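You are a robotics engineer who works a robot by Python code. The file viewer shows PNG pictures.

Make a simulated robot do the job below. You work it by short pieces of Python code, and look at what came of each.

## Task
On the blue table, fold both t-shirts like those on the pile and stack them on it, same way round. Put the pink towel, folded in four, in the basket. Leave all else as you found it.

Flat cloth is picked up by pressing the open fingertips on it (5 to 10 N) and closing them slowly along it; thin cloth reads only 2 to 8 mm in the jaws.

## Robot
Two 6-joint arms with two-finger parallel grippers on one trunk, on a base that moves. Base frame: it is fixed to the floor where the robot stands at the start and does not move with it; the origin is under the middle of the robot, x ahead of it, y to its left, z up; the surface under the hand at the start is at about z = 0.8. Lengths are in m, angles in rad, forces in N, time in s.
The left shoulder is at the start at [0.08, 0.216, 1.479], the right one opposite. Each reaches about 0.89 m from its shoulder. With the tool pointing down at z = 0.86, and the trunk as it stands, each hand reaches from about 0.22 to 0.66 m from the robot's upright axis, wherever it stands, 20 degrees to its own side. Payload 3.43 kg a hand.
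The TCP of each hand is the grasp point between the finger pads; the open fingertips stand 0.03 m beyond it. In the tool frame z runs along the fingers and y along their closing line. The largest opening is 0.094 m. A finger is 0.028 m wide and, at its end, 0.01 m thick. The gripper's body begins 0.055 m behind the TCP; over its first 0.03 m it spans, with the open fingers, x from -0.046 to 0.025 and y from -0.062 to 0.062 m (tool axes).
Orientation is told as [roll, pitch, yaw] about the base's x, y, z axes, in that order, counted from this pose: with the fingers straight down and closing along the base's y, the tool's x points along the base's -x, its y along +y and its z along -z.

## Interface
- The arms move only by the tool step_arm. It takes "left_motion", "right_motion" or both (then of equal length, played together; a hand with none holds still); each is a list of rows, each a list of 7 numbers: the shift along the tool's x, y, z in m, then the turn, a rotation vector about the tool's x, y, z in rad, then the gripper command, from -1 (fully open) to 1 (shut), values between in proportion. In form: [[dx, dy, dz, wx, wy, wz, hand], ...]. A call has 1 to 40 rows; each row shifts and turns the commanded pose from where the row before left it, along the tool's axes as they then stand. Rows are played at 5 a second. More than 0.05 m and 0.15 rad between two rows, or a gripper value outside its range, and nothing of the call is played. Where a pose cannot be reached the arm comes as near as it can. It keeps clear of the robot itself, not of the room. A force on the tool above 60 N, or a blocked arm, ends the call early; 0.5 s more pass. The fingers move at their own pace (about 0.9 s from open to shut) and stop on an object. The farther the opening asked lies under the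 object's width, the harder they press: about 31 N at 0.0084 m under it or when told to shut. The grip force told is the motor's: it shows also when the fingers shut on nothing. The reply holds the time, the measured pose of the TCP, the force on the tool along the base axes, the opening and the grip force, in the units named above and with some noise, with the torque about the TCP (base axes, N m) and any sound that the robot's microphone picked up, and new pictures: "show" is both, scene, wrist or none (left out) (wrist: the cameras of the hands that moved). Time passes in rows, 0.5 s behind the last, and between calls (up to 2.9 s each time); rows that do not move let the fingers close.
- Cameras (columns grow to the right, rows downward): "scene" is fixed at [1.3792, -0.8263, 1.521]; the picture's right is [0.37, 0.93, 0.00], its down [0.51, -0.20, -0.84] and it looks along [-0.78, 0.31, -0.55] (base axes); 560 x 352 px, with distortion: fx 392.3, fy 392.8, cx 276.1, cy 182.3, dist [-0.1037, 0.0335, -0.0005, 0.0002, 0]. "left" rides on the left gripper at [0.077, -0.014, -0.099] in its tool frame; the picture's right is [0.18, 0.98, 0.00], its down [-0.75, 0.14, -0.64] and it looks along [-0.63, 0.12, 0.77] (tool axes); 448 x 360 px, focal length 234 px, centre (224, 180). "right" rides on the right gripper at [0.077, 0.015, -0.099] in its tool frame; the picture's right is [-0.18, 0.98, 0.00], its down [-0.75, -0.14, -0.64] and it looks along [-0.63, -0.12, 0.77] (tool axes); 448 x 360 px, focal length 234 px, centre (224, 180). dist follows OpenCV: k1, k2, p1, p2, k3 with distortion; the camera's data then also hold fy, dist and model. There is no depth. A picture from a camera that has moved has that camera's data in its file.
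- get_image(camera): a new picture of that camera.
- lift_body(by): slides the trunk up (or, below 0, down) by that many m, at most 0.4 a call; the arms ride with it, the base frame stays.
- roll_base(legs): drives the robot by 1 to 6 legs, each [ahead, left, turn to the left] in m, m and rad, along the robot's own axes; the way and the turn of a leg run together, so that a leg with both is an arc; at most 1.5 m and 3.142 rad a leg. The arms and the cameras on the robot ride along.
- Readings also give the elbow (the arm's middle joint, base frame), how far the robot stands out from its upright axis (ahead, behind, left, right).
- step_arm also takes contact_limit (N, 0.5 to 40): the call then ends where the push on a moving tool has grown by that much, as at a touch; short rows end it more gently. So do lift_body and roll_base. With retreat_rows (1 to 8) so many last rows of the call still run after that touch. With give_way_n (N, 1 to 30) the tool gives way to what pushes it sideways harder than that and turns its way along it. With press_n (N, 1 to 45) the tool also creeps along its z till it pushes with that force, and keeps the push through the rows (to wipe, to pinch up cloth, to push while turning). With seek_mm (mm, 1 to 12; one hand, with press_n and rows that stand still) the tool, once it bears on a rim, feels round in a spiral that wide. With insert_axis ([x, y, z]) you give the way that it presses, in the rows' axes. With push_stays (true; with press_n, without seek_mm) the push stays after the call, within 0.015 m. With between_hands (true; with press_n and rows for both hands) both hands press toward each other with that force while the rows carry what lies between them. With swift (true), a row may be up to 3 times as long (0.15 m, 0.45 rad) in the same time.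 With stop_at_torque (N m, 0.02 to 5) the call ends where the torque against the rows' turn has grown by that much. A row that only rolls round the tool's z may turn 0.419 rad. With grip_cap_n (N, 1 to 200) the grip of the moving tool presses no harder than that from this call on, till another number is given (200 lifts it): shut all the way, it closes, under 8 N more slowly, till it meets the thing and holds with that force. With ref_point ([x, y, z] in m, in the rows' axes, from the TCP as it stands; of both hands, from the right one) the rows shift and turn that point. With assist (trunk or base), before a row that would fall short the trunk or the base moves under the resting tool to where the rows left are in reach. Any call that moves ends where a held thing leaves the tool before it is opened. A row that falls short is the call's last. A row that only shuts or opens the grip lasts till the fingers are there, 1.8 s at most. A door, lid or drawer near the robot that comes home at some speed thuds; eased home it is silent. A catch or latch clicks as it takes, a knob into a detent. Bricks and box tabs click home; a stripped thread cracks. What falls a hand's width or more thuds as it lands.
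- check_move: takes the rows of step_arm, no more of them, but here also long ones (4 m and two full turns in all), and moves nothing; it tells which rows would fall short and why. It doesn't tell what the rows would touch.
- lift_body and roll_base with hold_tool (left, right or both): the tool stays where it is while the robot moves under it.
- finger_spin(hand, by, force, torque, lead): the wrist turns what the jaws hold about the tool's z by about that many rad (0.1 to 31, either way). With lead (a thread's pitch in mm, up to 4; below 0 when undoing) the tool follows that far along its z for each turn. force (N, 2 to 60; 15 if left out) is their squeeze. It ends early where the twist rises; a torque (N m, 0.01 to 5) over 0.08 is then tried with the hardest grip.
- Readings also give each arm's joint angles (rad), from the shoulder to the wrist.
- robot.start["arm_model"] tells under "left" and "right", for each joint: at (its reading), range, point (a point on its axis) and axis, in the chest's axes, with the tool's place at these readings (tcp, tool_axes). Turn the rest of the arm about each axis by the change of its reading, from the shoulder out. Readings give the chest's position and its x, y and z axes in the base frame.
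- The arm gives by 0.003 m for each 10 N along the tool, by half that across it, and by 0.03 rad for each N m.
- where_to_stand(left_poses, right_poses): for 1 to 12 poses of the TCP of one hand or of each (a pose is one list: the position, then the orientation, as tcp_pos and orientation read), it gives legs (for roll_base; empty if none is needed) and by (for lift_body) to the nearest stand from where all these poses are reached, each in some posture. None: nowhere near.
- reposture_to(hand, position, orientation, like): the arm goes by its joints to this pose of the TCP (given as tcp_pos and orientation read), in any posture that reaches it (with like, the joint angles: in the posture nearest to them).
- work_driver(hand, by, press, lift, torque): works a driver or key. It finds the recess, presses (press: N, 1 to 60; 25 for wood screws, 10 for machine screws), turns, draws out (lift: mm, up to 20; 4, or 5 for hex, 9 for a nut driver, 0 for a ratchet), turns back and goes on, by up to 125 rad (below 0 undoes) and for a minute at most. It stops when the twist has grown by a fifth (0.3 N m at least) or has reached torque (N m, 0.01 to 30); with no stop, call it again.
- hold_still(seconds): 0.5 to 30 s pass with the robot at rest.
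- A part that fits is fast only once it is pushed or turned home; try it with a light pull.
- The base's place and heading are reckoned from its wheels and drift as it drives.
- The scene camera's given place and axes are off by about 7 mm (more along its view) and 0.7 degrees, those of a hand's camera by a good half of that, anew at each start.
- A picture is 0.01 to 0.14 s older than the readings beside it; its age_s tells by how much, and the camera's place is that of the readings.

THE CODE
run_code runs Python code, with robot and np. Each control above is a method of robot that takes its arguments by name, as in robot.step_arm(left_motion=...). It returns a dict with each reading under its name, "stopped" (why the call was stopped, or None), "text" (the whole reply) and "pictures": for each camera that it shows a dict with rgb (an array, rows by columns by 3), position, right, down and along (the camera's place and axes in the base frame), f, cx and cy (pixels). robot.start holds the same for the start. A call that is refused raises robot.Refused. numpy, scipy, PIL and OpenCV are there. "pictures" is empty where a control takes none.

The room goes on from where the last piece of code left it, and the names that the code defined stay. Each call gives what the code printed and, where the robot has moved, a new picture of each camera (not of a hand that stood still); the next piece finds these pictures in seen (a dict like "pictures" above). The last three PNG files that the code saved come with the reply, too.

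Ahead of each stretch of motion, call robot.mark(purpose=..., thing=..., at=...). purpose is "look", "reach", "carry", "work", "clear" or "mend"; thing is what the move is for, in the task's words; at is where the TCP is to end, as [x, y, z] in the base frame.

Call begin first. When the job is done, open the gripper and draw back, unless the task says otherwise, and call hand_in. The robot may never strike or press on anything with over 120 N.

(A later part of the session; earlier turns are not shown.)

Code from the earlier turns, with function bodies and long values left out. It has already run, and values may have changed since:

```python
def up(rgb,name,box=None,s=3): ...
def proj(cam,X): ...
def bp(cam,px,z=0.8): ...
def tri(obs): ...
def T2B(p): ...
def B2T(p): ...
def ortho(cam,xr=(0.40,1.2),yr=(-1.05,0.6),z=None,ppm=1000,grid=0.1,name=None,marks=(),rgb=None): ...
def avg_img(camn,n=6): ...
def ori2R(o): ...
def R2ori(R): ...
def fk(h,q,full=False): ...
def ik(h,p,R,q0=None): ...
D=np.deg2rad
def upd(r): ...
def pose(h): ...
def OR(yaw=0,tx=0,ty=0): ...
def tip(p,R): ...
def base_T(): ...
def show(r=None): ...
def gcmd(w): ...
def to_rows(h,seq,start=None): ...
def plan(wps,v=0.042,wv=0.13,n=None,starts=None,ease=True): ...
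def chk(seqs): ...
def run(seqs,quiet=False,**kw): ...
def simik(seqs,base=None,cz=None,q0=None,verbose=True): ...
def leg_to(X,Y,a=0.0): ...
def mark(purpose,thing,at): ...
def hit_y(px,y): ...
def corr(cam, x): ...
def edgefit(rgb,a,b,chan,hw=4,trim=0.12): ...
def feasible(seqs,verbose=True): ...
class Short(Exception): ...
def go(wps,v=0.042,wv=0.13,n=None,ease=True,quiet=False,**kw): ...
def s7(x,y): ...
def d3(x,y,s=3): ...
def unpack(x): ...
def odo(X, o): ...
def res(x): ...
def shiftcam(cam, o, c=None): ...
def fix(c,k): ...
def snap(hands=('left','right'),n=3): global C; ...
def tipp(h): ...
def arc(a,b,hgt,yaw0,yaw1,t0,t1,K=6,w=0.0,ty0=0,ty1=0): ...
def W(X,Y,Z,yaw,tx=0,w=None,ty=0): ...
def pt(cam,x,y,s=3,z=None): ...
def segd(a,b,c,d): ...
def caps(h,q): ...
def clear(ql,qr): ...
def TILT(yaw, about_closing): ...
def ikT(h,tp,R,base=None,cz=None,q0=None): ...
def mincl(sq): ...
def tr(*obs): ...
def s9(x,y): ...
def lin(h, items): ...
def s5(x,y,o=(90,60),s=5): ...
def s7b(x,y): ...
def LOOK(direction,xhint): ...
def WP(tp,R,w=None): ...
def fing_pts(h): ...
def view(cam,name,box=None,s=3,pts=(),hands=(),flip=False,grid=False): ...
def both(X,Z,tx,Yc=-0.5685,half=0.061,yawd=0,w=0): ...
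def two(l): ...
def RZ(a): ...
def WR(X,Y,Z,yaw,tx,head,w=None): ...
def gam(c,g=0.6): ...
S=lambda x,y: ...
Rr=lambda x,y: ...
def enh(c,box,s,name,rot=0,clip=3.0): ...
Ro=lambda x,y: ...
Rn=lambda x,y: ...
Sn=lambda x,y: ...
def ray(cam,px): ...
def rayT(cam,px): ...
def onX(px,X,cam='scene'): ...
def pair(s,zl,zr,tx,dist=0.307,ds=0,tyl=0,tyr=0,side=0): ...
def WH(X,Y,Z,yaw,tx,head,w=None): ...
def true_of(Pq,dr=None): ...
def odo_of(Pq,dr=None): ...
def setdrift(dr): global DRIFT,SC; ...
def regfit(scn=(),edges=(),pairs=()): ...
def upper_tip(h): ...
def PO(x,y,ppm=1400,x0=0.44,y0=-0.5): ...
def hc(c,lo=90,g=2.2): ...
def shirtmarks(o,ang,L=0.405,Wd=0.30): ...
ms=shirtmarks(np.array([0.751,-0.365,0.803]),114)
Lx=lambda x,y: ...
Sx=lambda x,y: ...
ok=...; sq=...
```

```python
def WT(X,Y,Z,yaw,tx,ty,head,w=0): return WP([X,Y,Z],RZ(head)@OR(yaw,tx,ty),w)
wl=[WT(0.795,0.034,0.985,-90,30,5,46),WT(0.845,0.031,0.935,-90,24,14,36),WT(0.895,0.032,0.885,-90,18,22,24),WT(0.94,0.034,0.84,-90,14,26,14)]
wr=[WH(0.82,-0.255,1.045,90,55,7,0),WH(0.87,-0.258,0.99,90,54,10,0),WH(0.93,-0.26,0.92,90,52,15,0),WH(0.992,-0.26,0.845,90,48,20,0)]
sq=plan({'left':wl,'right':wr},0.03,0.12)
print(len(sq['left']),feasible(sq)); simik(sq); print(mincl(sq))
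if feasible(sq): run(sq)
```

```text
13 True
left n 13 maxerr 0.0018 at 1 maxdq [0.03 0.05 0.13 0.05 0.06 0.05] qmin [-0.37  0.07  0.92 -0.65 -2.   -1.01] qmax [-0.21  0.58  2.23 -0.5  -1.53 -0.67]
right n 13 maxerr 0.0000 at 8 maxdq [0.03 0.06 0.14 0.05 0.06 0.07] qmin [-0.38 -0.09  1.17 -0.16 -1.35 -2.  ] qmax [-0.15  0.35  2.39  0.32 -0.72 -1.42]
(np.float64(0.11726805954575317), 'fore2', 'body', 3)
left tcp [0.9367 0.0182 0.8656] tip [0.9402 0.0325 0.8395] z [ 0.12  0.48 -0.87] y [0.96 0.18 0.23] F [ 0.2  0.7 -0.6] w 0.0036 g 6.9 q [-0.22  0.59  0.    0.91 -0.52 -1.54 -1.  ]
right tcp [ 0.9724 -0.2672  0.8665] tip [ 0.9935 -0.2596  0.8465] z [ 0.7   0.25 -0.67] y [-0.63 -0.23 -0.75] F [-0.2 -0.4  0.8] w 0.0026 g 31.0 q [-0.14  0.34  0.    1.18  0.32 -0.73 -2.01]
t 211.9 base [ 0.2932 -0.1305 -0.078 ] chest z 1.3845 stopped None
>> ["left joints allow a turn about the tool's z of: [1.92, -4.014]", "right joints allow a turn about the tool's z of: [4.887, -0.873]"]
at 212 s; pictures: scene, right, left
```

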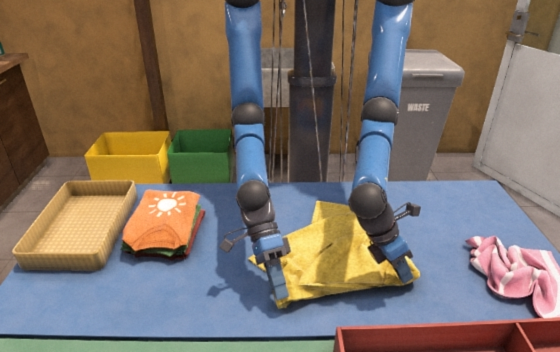

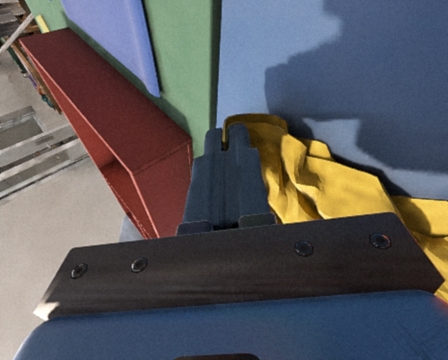

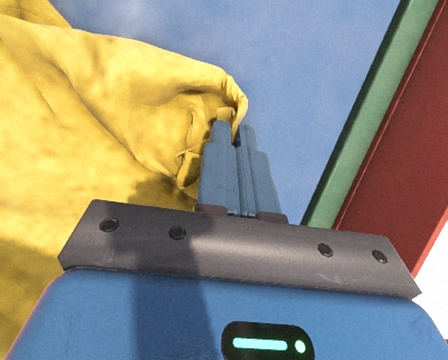

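```python
snap(n=6)
ortho(hc(C['scene'],g=1.6),name='o.png',xr=(0.5,1.06),yr=(-0.42,0.2),ppm=1900,marks=ms,grid=0.05)
enh(C['left'],(0,0,330,300),3.6,'l.png',clip=1.5)
```

```text
at 212 s; pictures: o.png, l.png
```

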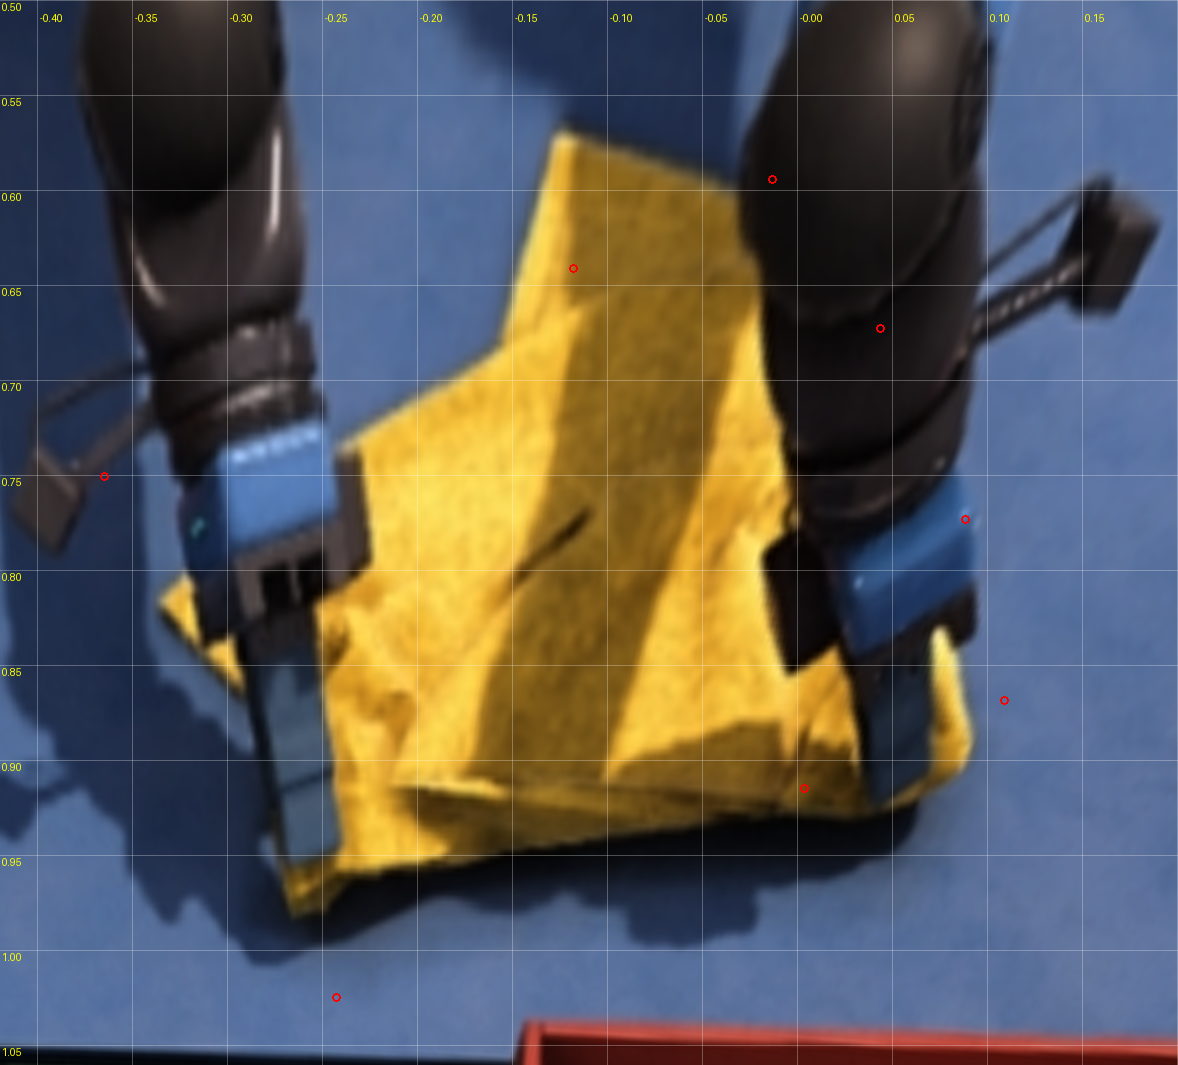

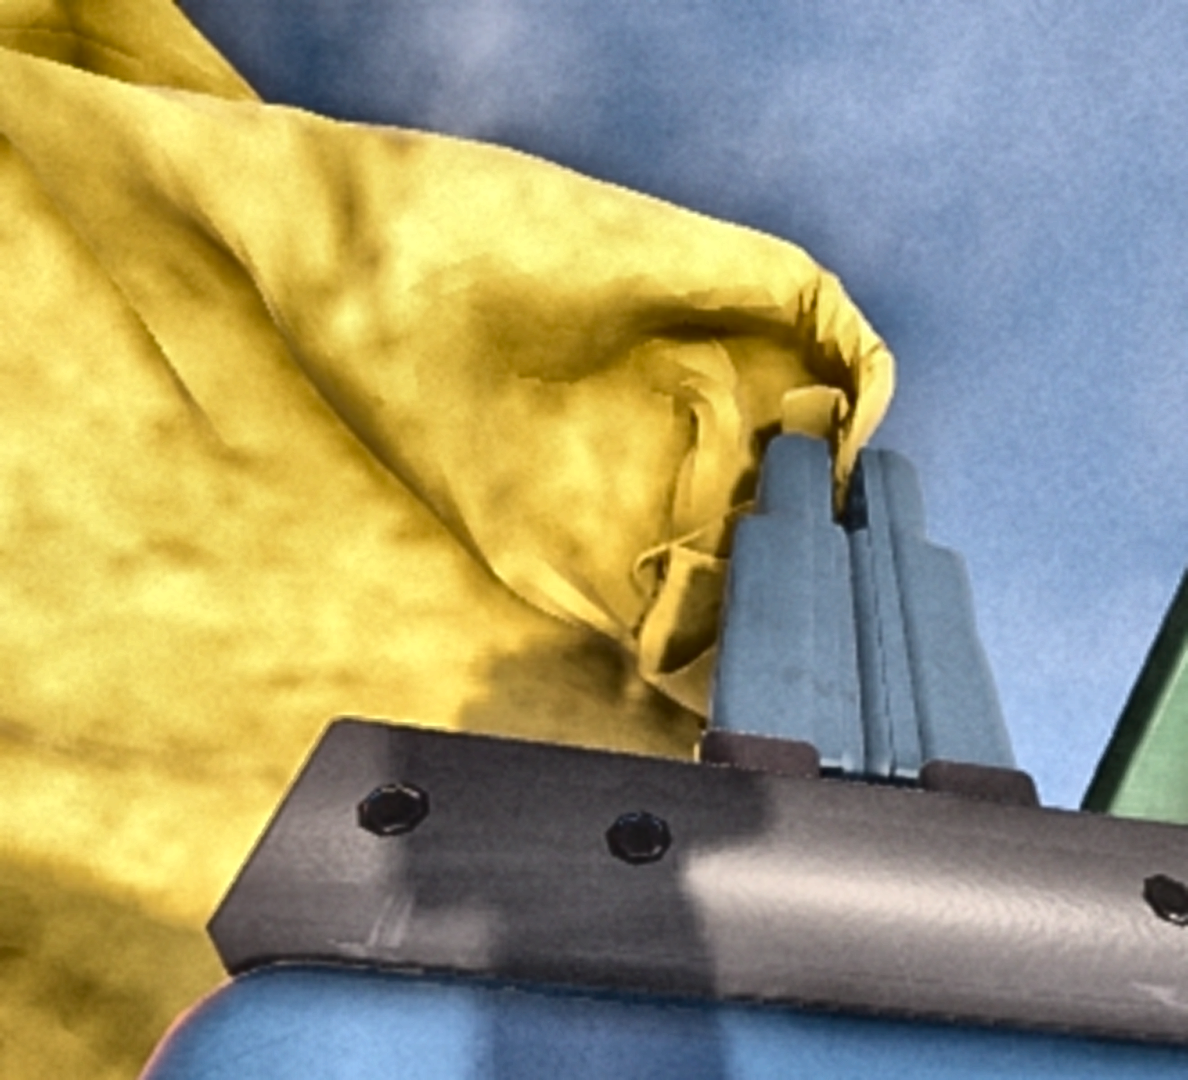

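```python
ortho(hc(C['left'],g=1.5),name='l.png',xr=(0.66,1.03),yr=(-0.2,0.18),ppm=2600,grid=0.05,z=0.806)
enh(C['right'],(150,60,448,330),4,'r.png',clip=1.5)
print(B2T(C['left']['position']))
```

```text
[0.88879568 0.03224395 0.98426578]
at 212 s; pictures: l.png, r.png
```

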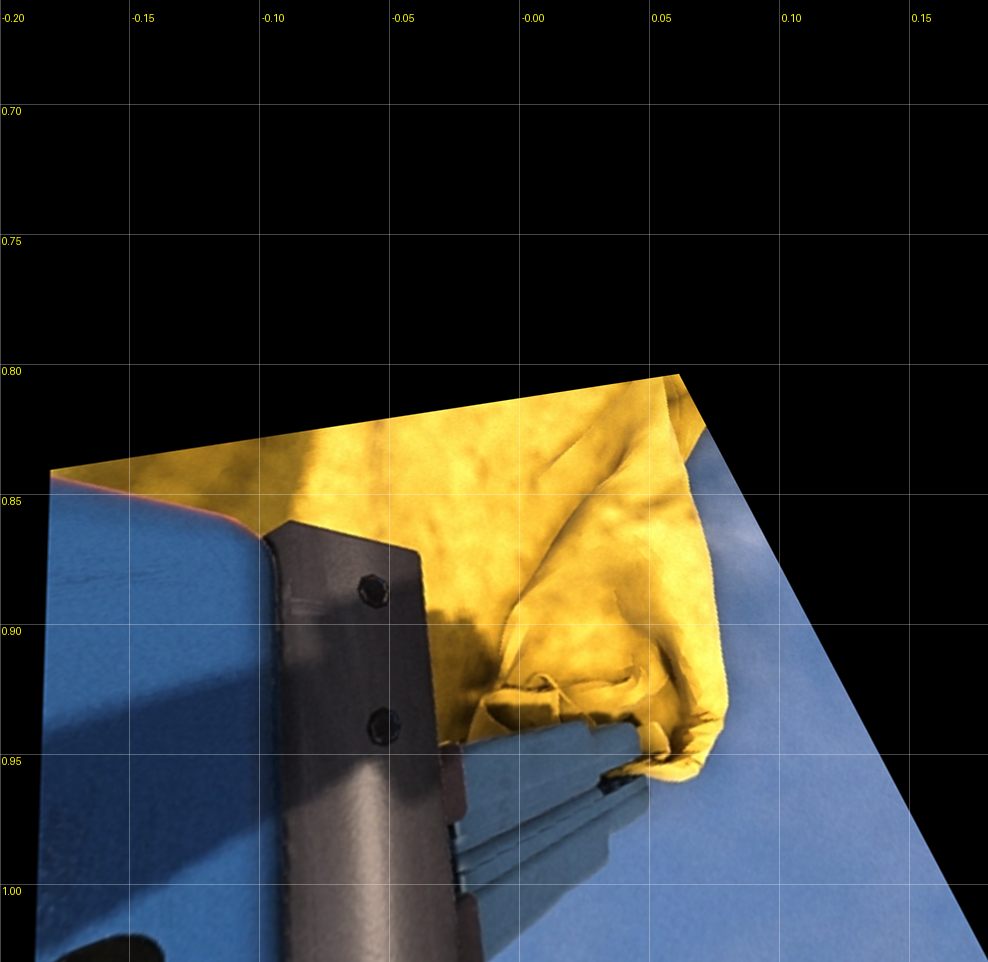

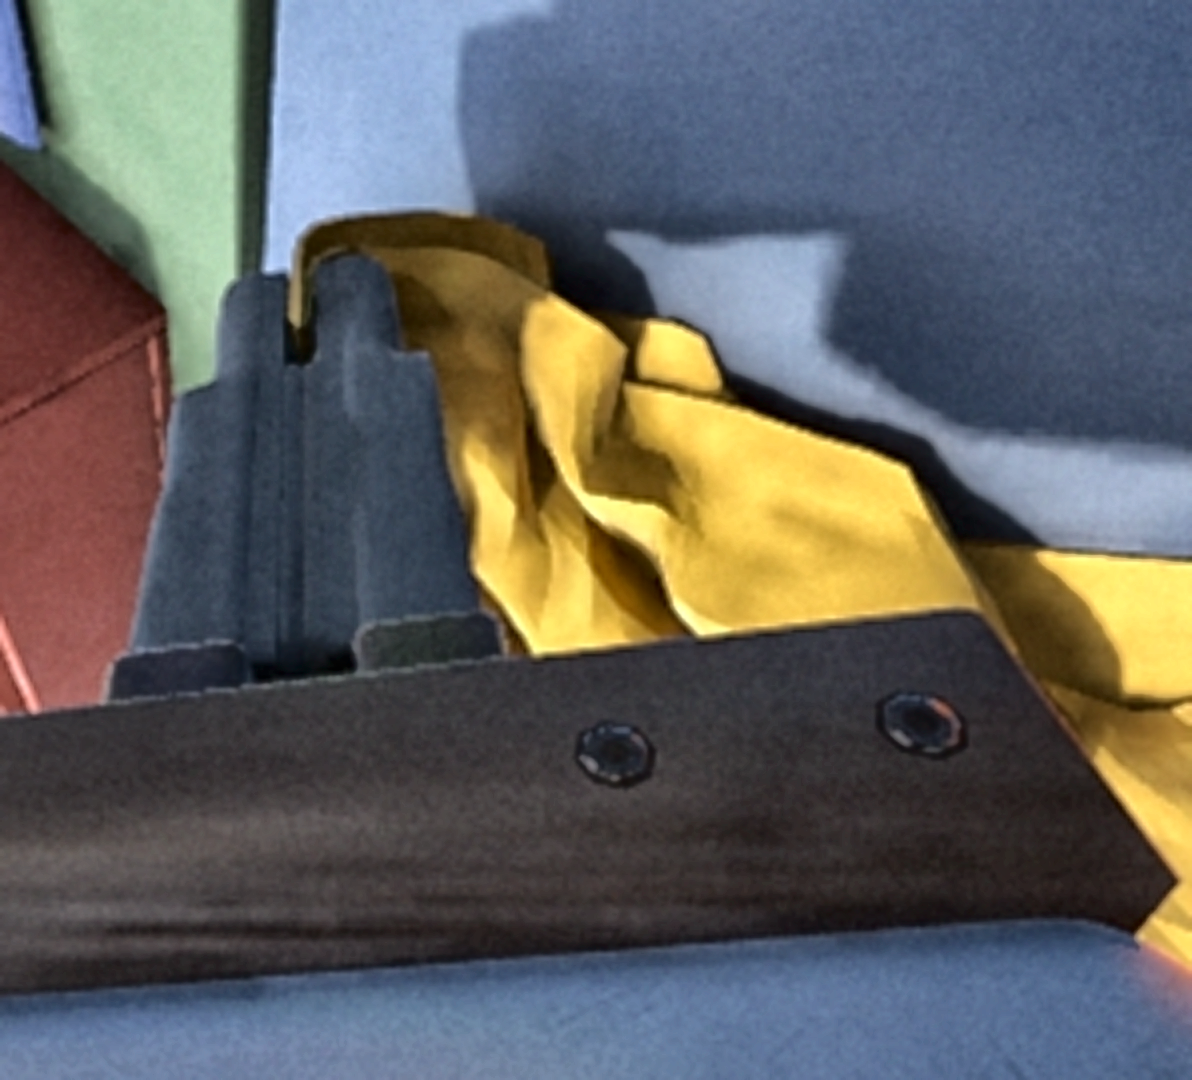

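```python
wl=[WT(0.955,0.07,0.84,-90,12,15,12),WT(0.968,0.10,0.825,-90,8,5,8)]
wr=[WH(1.025,-0.215,0.85,90,55,26,0),WH(1.048,-0.178,0.838,90,58,30,0)]
sq=plan({'left':wl,'right':wr},0.025,0.12)
print(len(sq['left']),feasible(sq)); simik(sq); print(mincl(sq))
if feasible(sq): run(sq)
snap(n=6)
ortho(hc(C['scene'],g=1.6),name='o.png',xr=(0.5,1.08),yr=(-0.42,0.22),ppm=1900,grid=0.05)
enh(C['left'],(0,0,330,300),3.6,'l.png',clip=1.5)
```

```text
6 True
left n 6 maxerr 0.0000 at 2 maxdq [0.07 0.02 0.06 0.1  0.03 0.1 ] qmin [-0.18  0.54  0.95 -0.47 -1.53 -1.42] qmax [ 0.07  0.59  1.05 -0.11 -1.41 -1.05]
right n 6 maxerr 0.0000 at 0 maxdq [0.02 0.07 0.15 0.17 0.07 0.18] qmin [-0.22  0.37  0.57  0.36 -0.68 -2.74] qmax [-0.15  0.63  1.13  0.99 -0.39 -2.05]
(np.float64(0.14544212261342274), 'fore2', 'body', 0)
left tcp [0.9633 0.0974 0.8548] tip [0.9672 0.1005 0.8252] z [ 0.13  0.1  -0.99] y [0.98 0.13 0.14] F [ 1.7  0.5 -2.5] w 0.0036 g 6.9 q [ 0.07  0.58  0.    0.96 -0.1  -1.42 -1.41]
right tcp [ 1.0261 -0.1908  0.8542] tip [ 1.0481 -0.1779  0.8383] z [ 0.73  0.43 -0.53] y [-0.46 -0.27 -0.85] F [ 0.1 -0.9  0.6] w 0.0026 g 30.9 q [-0.21  0.62  0.    0.59  0.98 -0.4  -2.73]
t 213.9 base [ 0.2932 -0.1305 -0.078 ] chest z 1.3845 stopped None
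>> ["left joints allow a turn about the tool's z of: [1.571, -4.363]", "right joints allow a turn about the tool's z of: [5.76, -0.175]"]
at 214 s; pictures: scene, right, left, o.png, l.png
```

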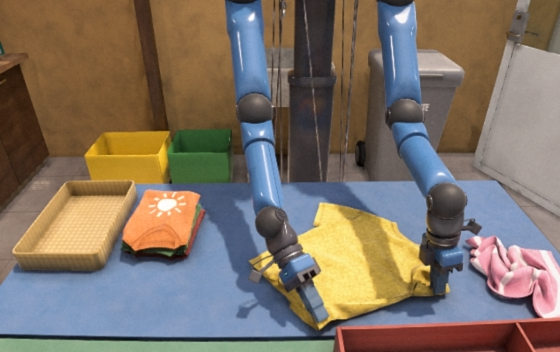

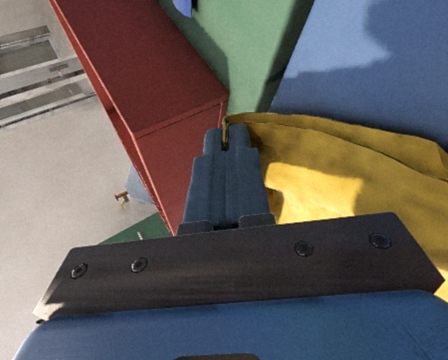

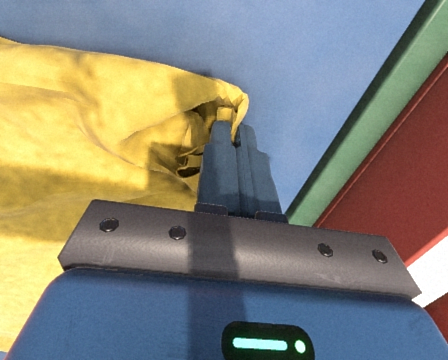

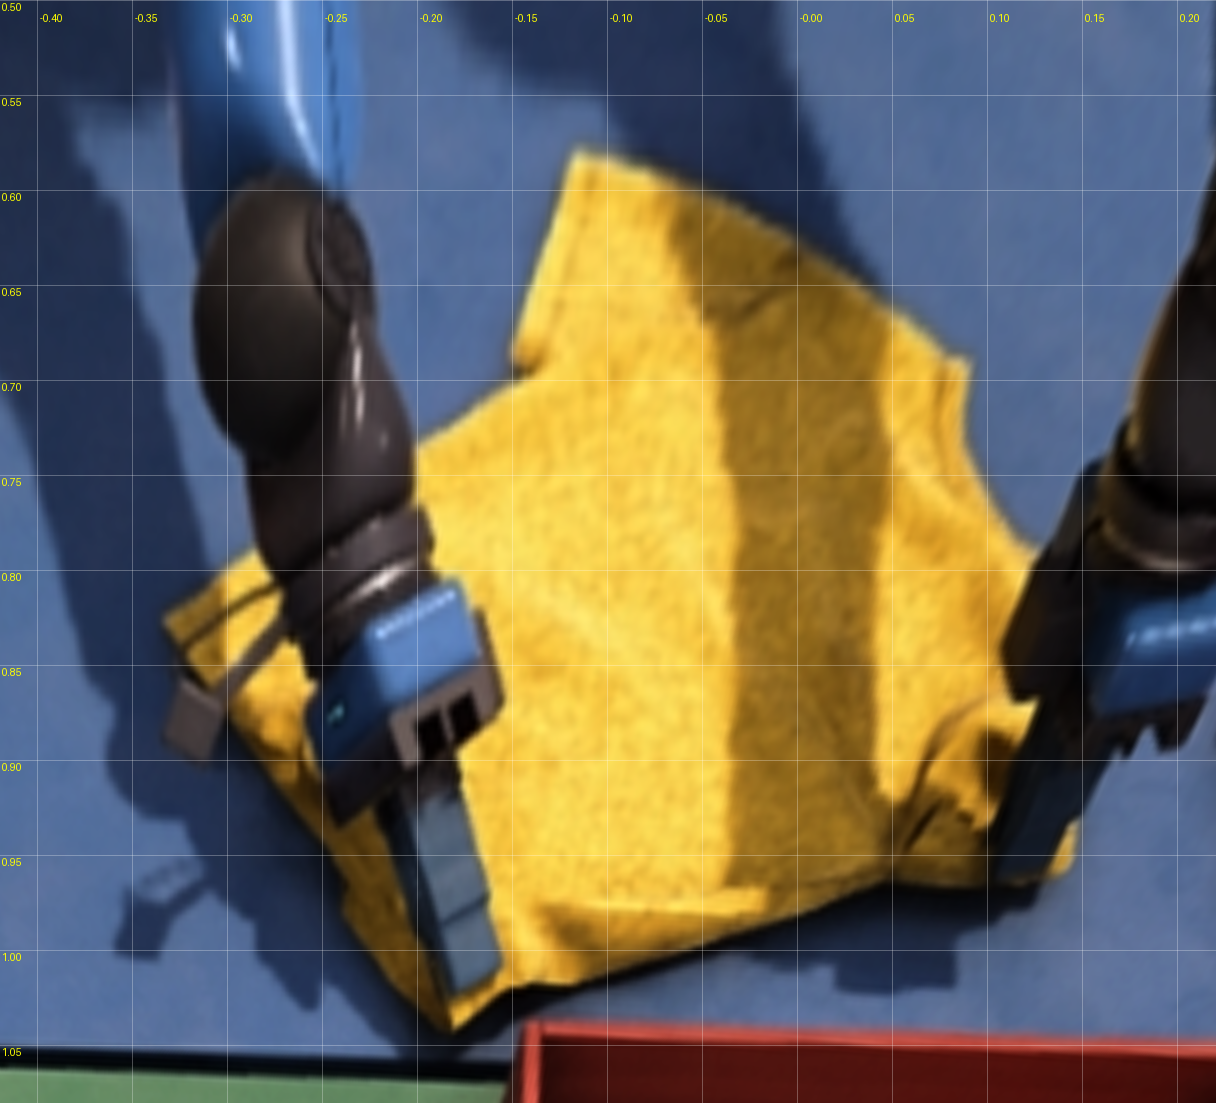

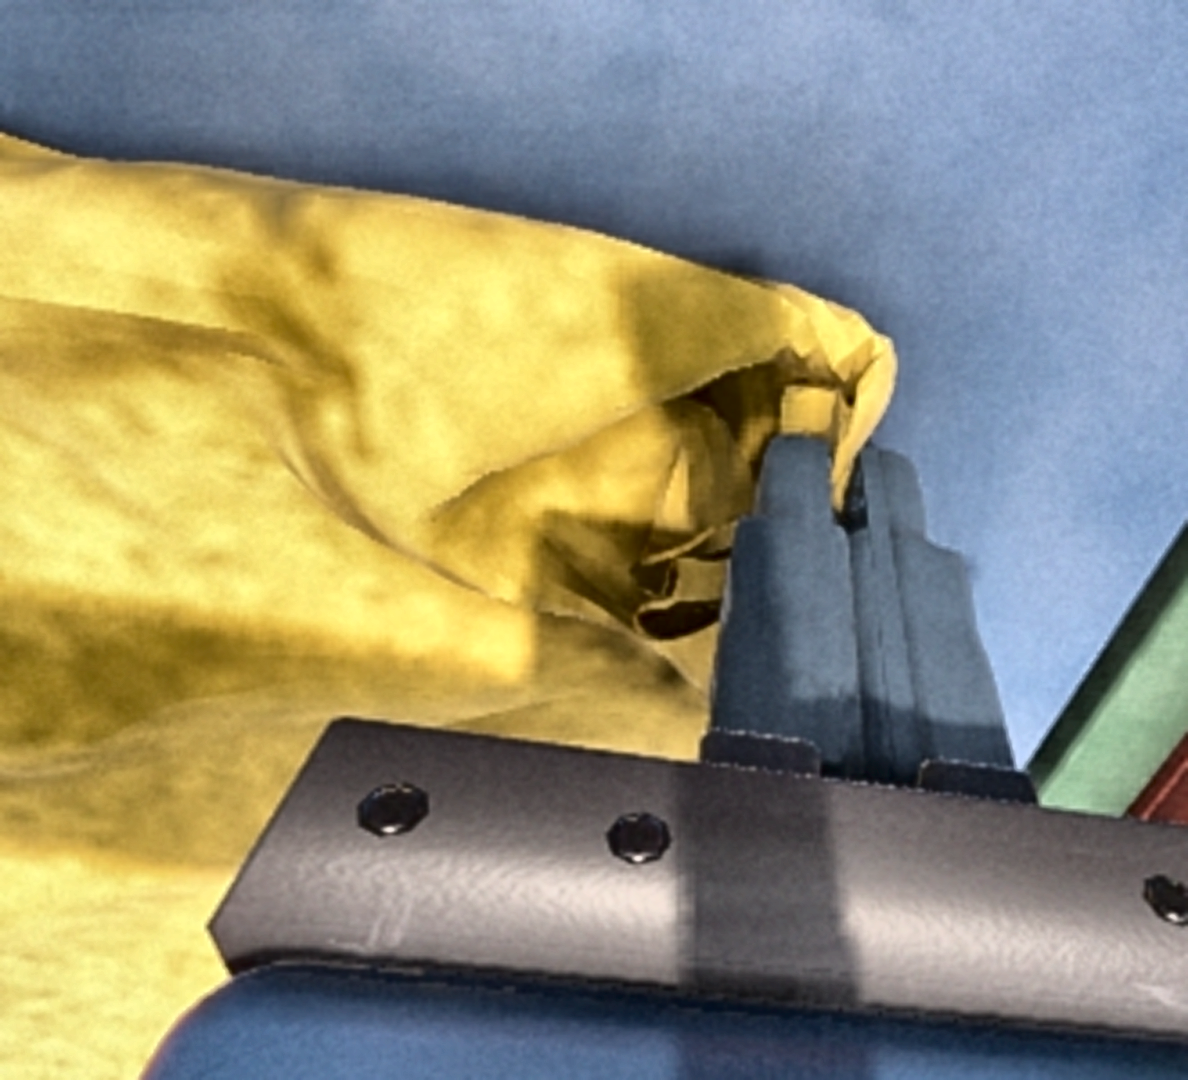

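```python
def frame(O,ang):
    global OO,AA,CC,HD
    OO=np.array([O[0],O[1],0.]); AA=np.array([np.cos(D(ang)),np.sin(D(ang)),0]); CC=np.array([AA[1],-AA[0],0]); HD=ang-90
def SP(a,c,z): return OO+a*AA+c*CC+[0,0,z]
def AC(Pq): d=np.asarray(Pq,float)[:2]-OO[:2]; return np.array([d@AA[:2],d@CC[:2]]).round(4)
def WS(a,c,z,yaw,tx,dh=0,w=0,ty=0): return WP(SP(a,c,z),RZ(HD+dh)@OR(yaw,tx,ty),w)
frame((0.948,-0.246),120.5)
print(AC(tipp('left')),AC(tipp('right')))
wl=[WS(0.292,0.162,0.868,-90,14,-12),WS(0.294,0.095,0.885,-90,22,3),WS(0.295,0.02,0.865,-90,30,16),WS(0.296,-0.038,0.822,-90,36,26)]
wr=[WS(0.012,0.104,0.843,90,55),WS(0.015,0.075,0.843,90,52),WS(0.017,0.048,0.832,90,48),WS(0.018,0.031,0.815,90,45)]
sq=plan({'left':wl,'right':wr},0.03,0.12)
print(len(sq['left']),feasible(sq)); simik(sq); print(mincl(sq))
mark('work','yellow t-shirt far side',SP(0.15,0,0.84))
if feasible(sq) and mincl(sq)[0]>0.03: run(sq)
snap(n=6)
ms=[SP(a,c,0.803) for a in(0,0.1,0.2,0.3,0.41) for c in(-0.08,0,0.08)]
ortho(hc(C['scene'],g=1.6),name='o.png',xr=(0.5,1.08),yr=(-0.42,0.22),ppm=1900,grid=0.05,marks=ms)
view(hc(C['left'],g=1.4),'l.png',s=2.5,pts=ms[6:]);view(hc(C['right'],g=1.2),'r.png',s=2.5,pts=ms[:6])
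```

```text
[0.2888 0.1924] [0.0078 0.1208]
11 True
left n 11 maxerr 0.0000 at 8 maxdq [0.09 0.09 0.22 0.08 0.07 0.16] qmin [-0.52  0.02  1.11 -0.63 -1.65 -1.37] qmax [ 0.07  0.53  1.77 -0.08 -1.47 -0.04]
right n 11 maxerr 0.0000 at 0 maxdq [0.   0.05 0.12 0.14 0.06 0.15] qmin [-0.22  0.35  0.65  0.43 -0.76 -2.62] qmax [-0.19  0.59  1.1   0.88 -0.43 -2.2 ]
(np.float64(0.09825600058870969), 'fore2', 'fore2', 10)
left tcp [ 0.7549 -0.0247  0.8461] tip [ 0.7646 -0.01    0.8218] z [ 0.32  0.49 -0.81] y [0.45 0.67 0.59] F [ 0.4  0.5 -1.2] w 0.0036 g 6.9 q [-0.53  0.02  0.    1.64 -0.63 -1.65 -0.03]
right tcp [ 0.9474 -0.2251  0.8354] tip [ 0.9658 -0.2144  0.8143] z [ 0.62  0.36 -0.7 ] y [-0.61 -0.35 -0.71] F [ 0.1 -1.5  1.2] w 0.0026 g 31.0 q [-0.18  0.34  0.    1.1   0.44 -0.75 -2.2 ]
t 216.6 base [ 0.2932 -0.1305 -0.078 ] chest z 1.3845 stopped None
>> ["left joints allow a turn about the tool's z of: [2.967, -2.967]", "right joints allow a turn about the tool's z of: [5.236, -0.698]"]
at 217 s; pictures: scene, right, left, o.png, l.png, r.png
```

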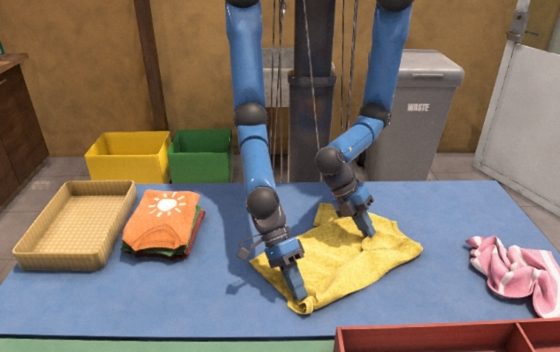

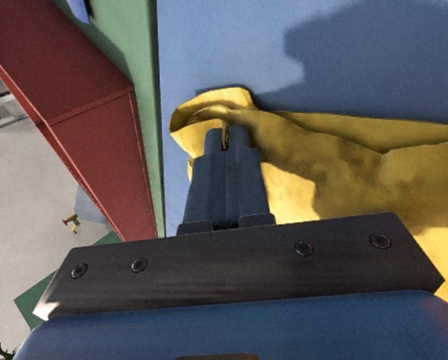

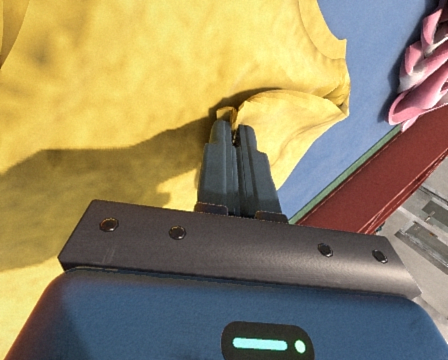

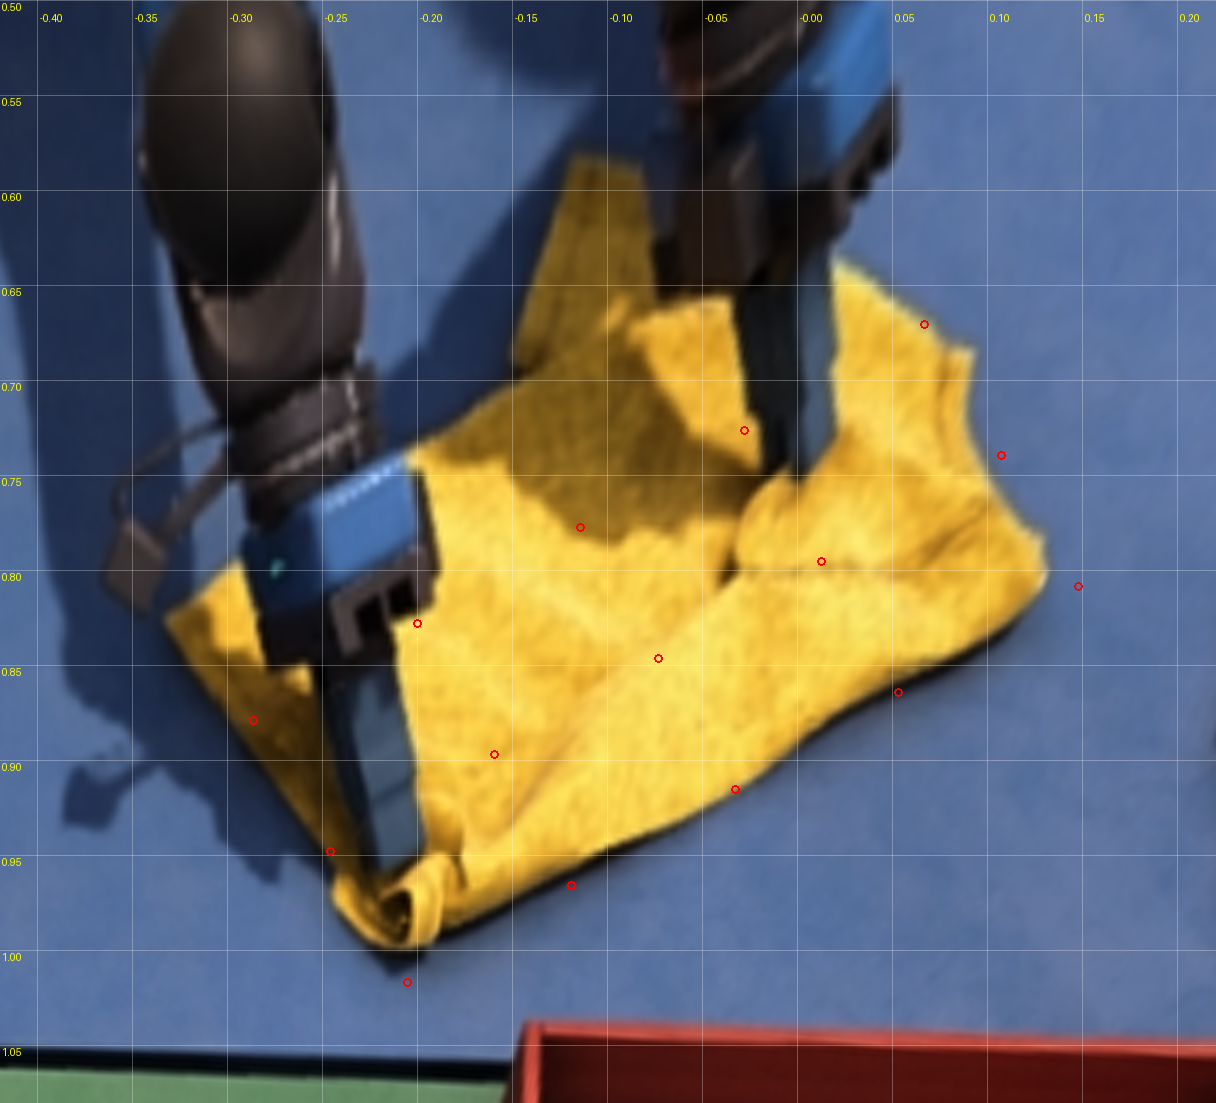

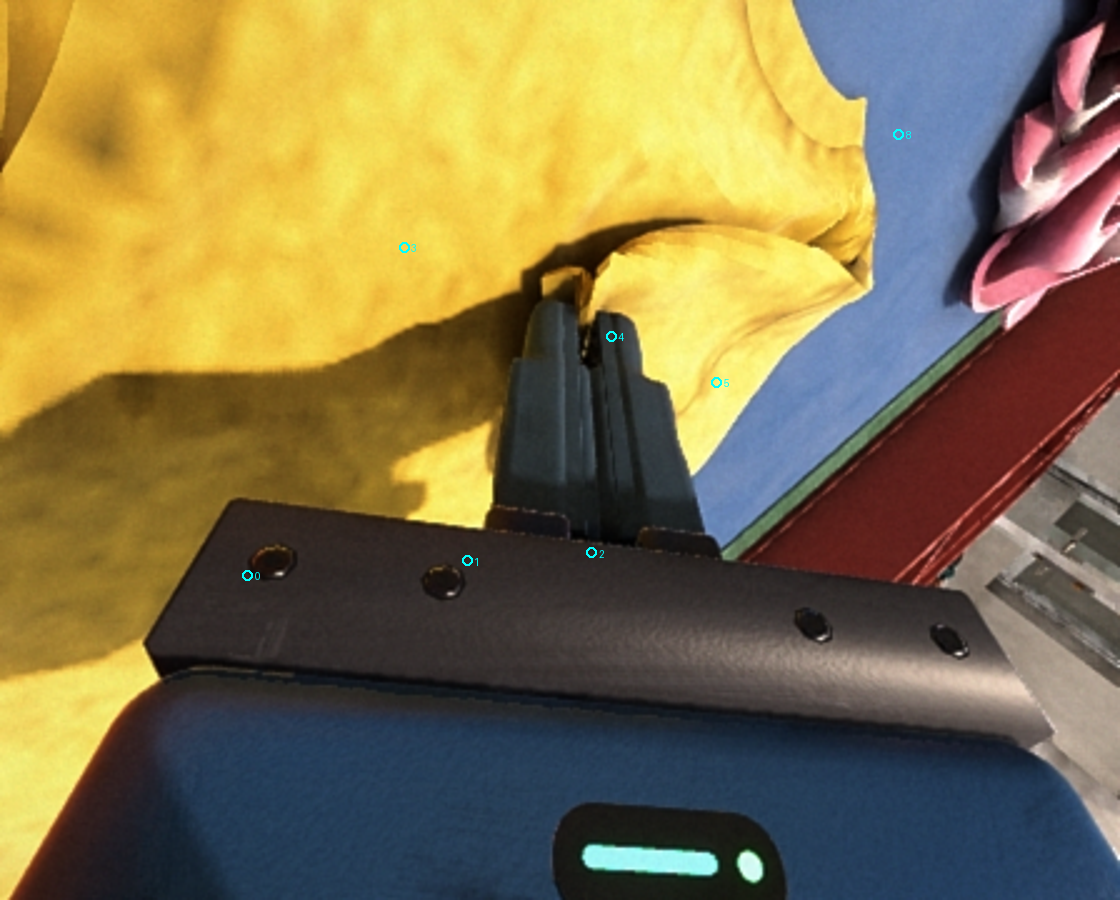

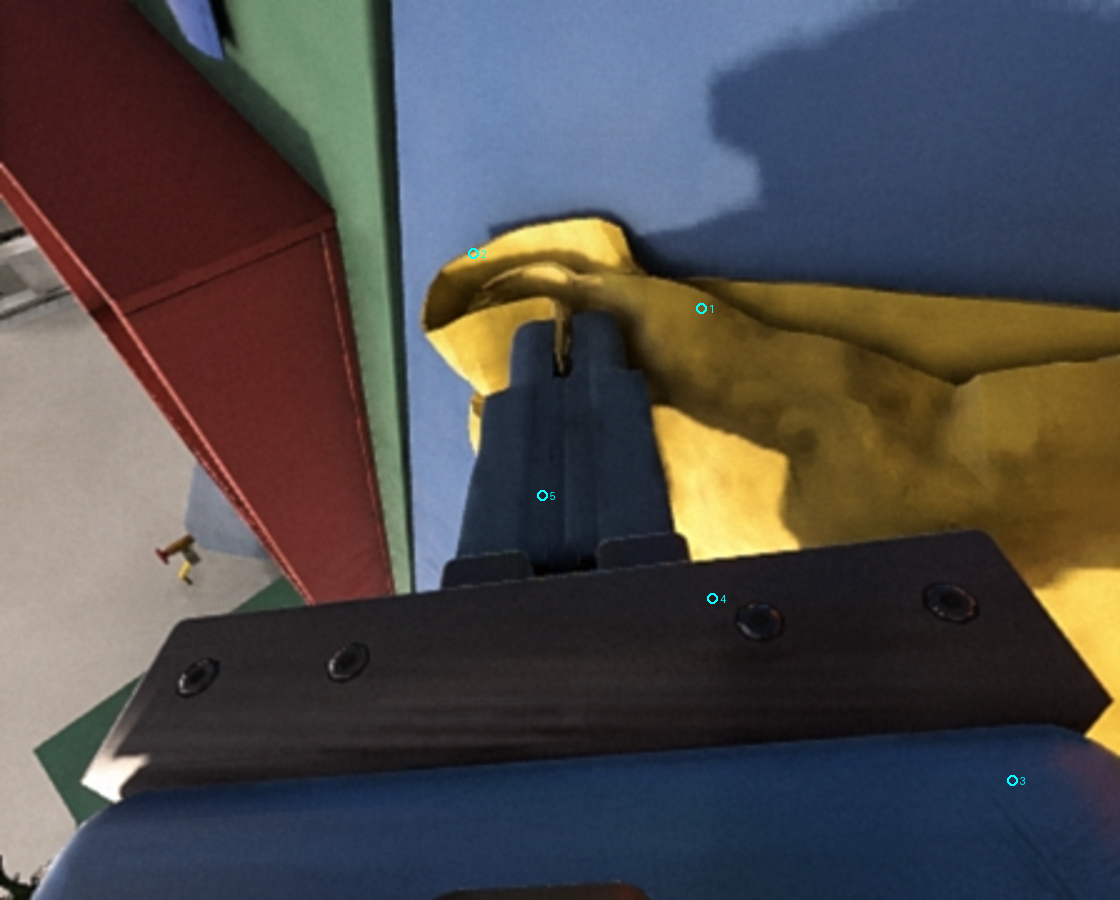

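```python
pl=pose('left'); pr=pose('right')
wl=[WS(0.294,-0.046,0.823,-90,36,26,0.016),WS(0.288,-0.068,0.835,-90,30,20,0.018),WS(0.29,-0.07,0.87,-90,15,8,0.02)]
wr=[WS(0.018,0.018,0.817,90,45,0,0.014),WS(0.018,-0.002,0.822,90,45,0,0.014),WS(0.02,0.0,0.865,90,35,0,0.014)]
sq=plan({'left':wl,'right':wr},0.02,0.12)
sq['left']=[pl+(0.013,)]*2+[(a,b,max(w,0.014)) for a,b,w in sq['left']]; sq['right']=[pr+(0.013,)]*2+[(a,b,max(w,0.013)) for a,b,w in sq['right']]
print(len(sq['left']),feasible(sq)); simik(sq); print(mincl(sq))
mark('clear','yellow t-shirt far side',SP(0.15,-0.03,0.89))
if feasible(sq) and mincl(sq)[0]>0.03: run(sq)
snap(n=6)
ortho(hc(C['scene'],g=1.8),name='o.png',xr=(0.5,1.08),yr=(-0.42,0.22),ppm=1900,grid=0.05,marks=ms)
view(hc(C['left'],g=1.6),'l.png',s=2.5,pts=ms[6:]);view(hc(C['right'],g=1.2),'r.png',s=2.5,pts=ms[:6])
```

```text
9 True
left n 9 maxerr 0.0000 at 2 maxdq [0.05 0.03 0.08 0.09 0.04 0.11] qmin [-0.55 -0.04  1.64 -0.63 -1.8  -0.52] qmax [-0.38  0.01  1.95 -0.24 -1.65 -0.03]
right n 9 maxerr 0.0000 at 0 maxdq [0.02 0.05 0.08 0.06 0.1  0.06] qmin [-0.19  0.25  1.1   0.26 -1.15 -2.2 ] qmax [-0.16  0.35  1.38  0.44 -0.74 -2.03]
(np.float64(0.09782917221096075), 'fore2', 'fore2', 2)
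left tcp [ 0.7354 -0.036   0.8989] tip [ 0.7416 -0.0312  0.8699] z [ 0.21  0.16 -0.97] y [0.76 0.6  0.26] F [ 1.3 -0.  -2.4] w 0.0185 g 0.1 q [-0.38 -0.03  0.    1.95 -0.24 -1.8  -0.51]
right tcp [ 0.9235 -0.2377  0.8898] tip [ 0.9382 -0.229   0.8651] z [ 0.49  0.29 -0.82] y [-0.71 -0.42 -0.57] F [ 0.4 -1.5 -0.6] w 0.0125 g 0.0 q [-0.19  0.32  0.    1.39  0.26 -1.16 -2.03]
t 219.3 base [ 0.2932 -0.1305 -0.078 ] chest z 1.3844 stopped None
>> ["left joints allow a turn about the tool's z of: [2.443, -3.491]", "right joints allow a turn about the tool's z of: [4.887, -0.873]"]
at 219 s; pictures: scene, right, left, o.png, l.png, r.png
```

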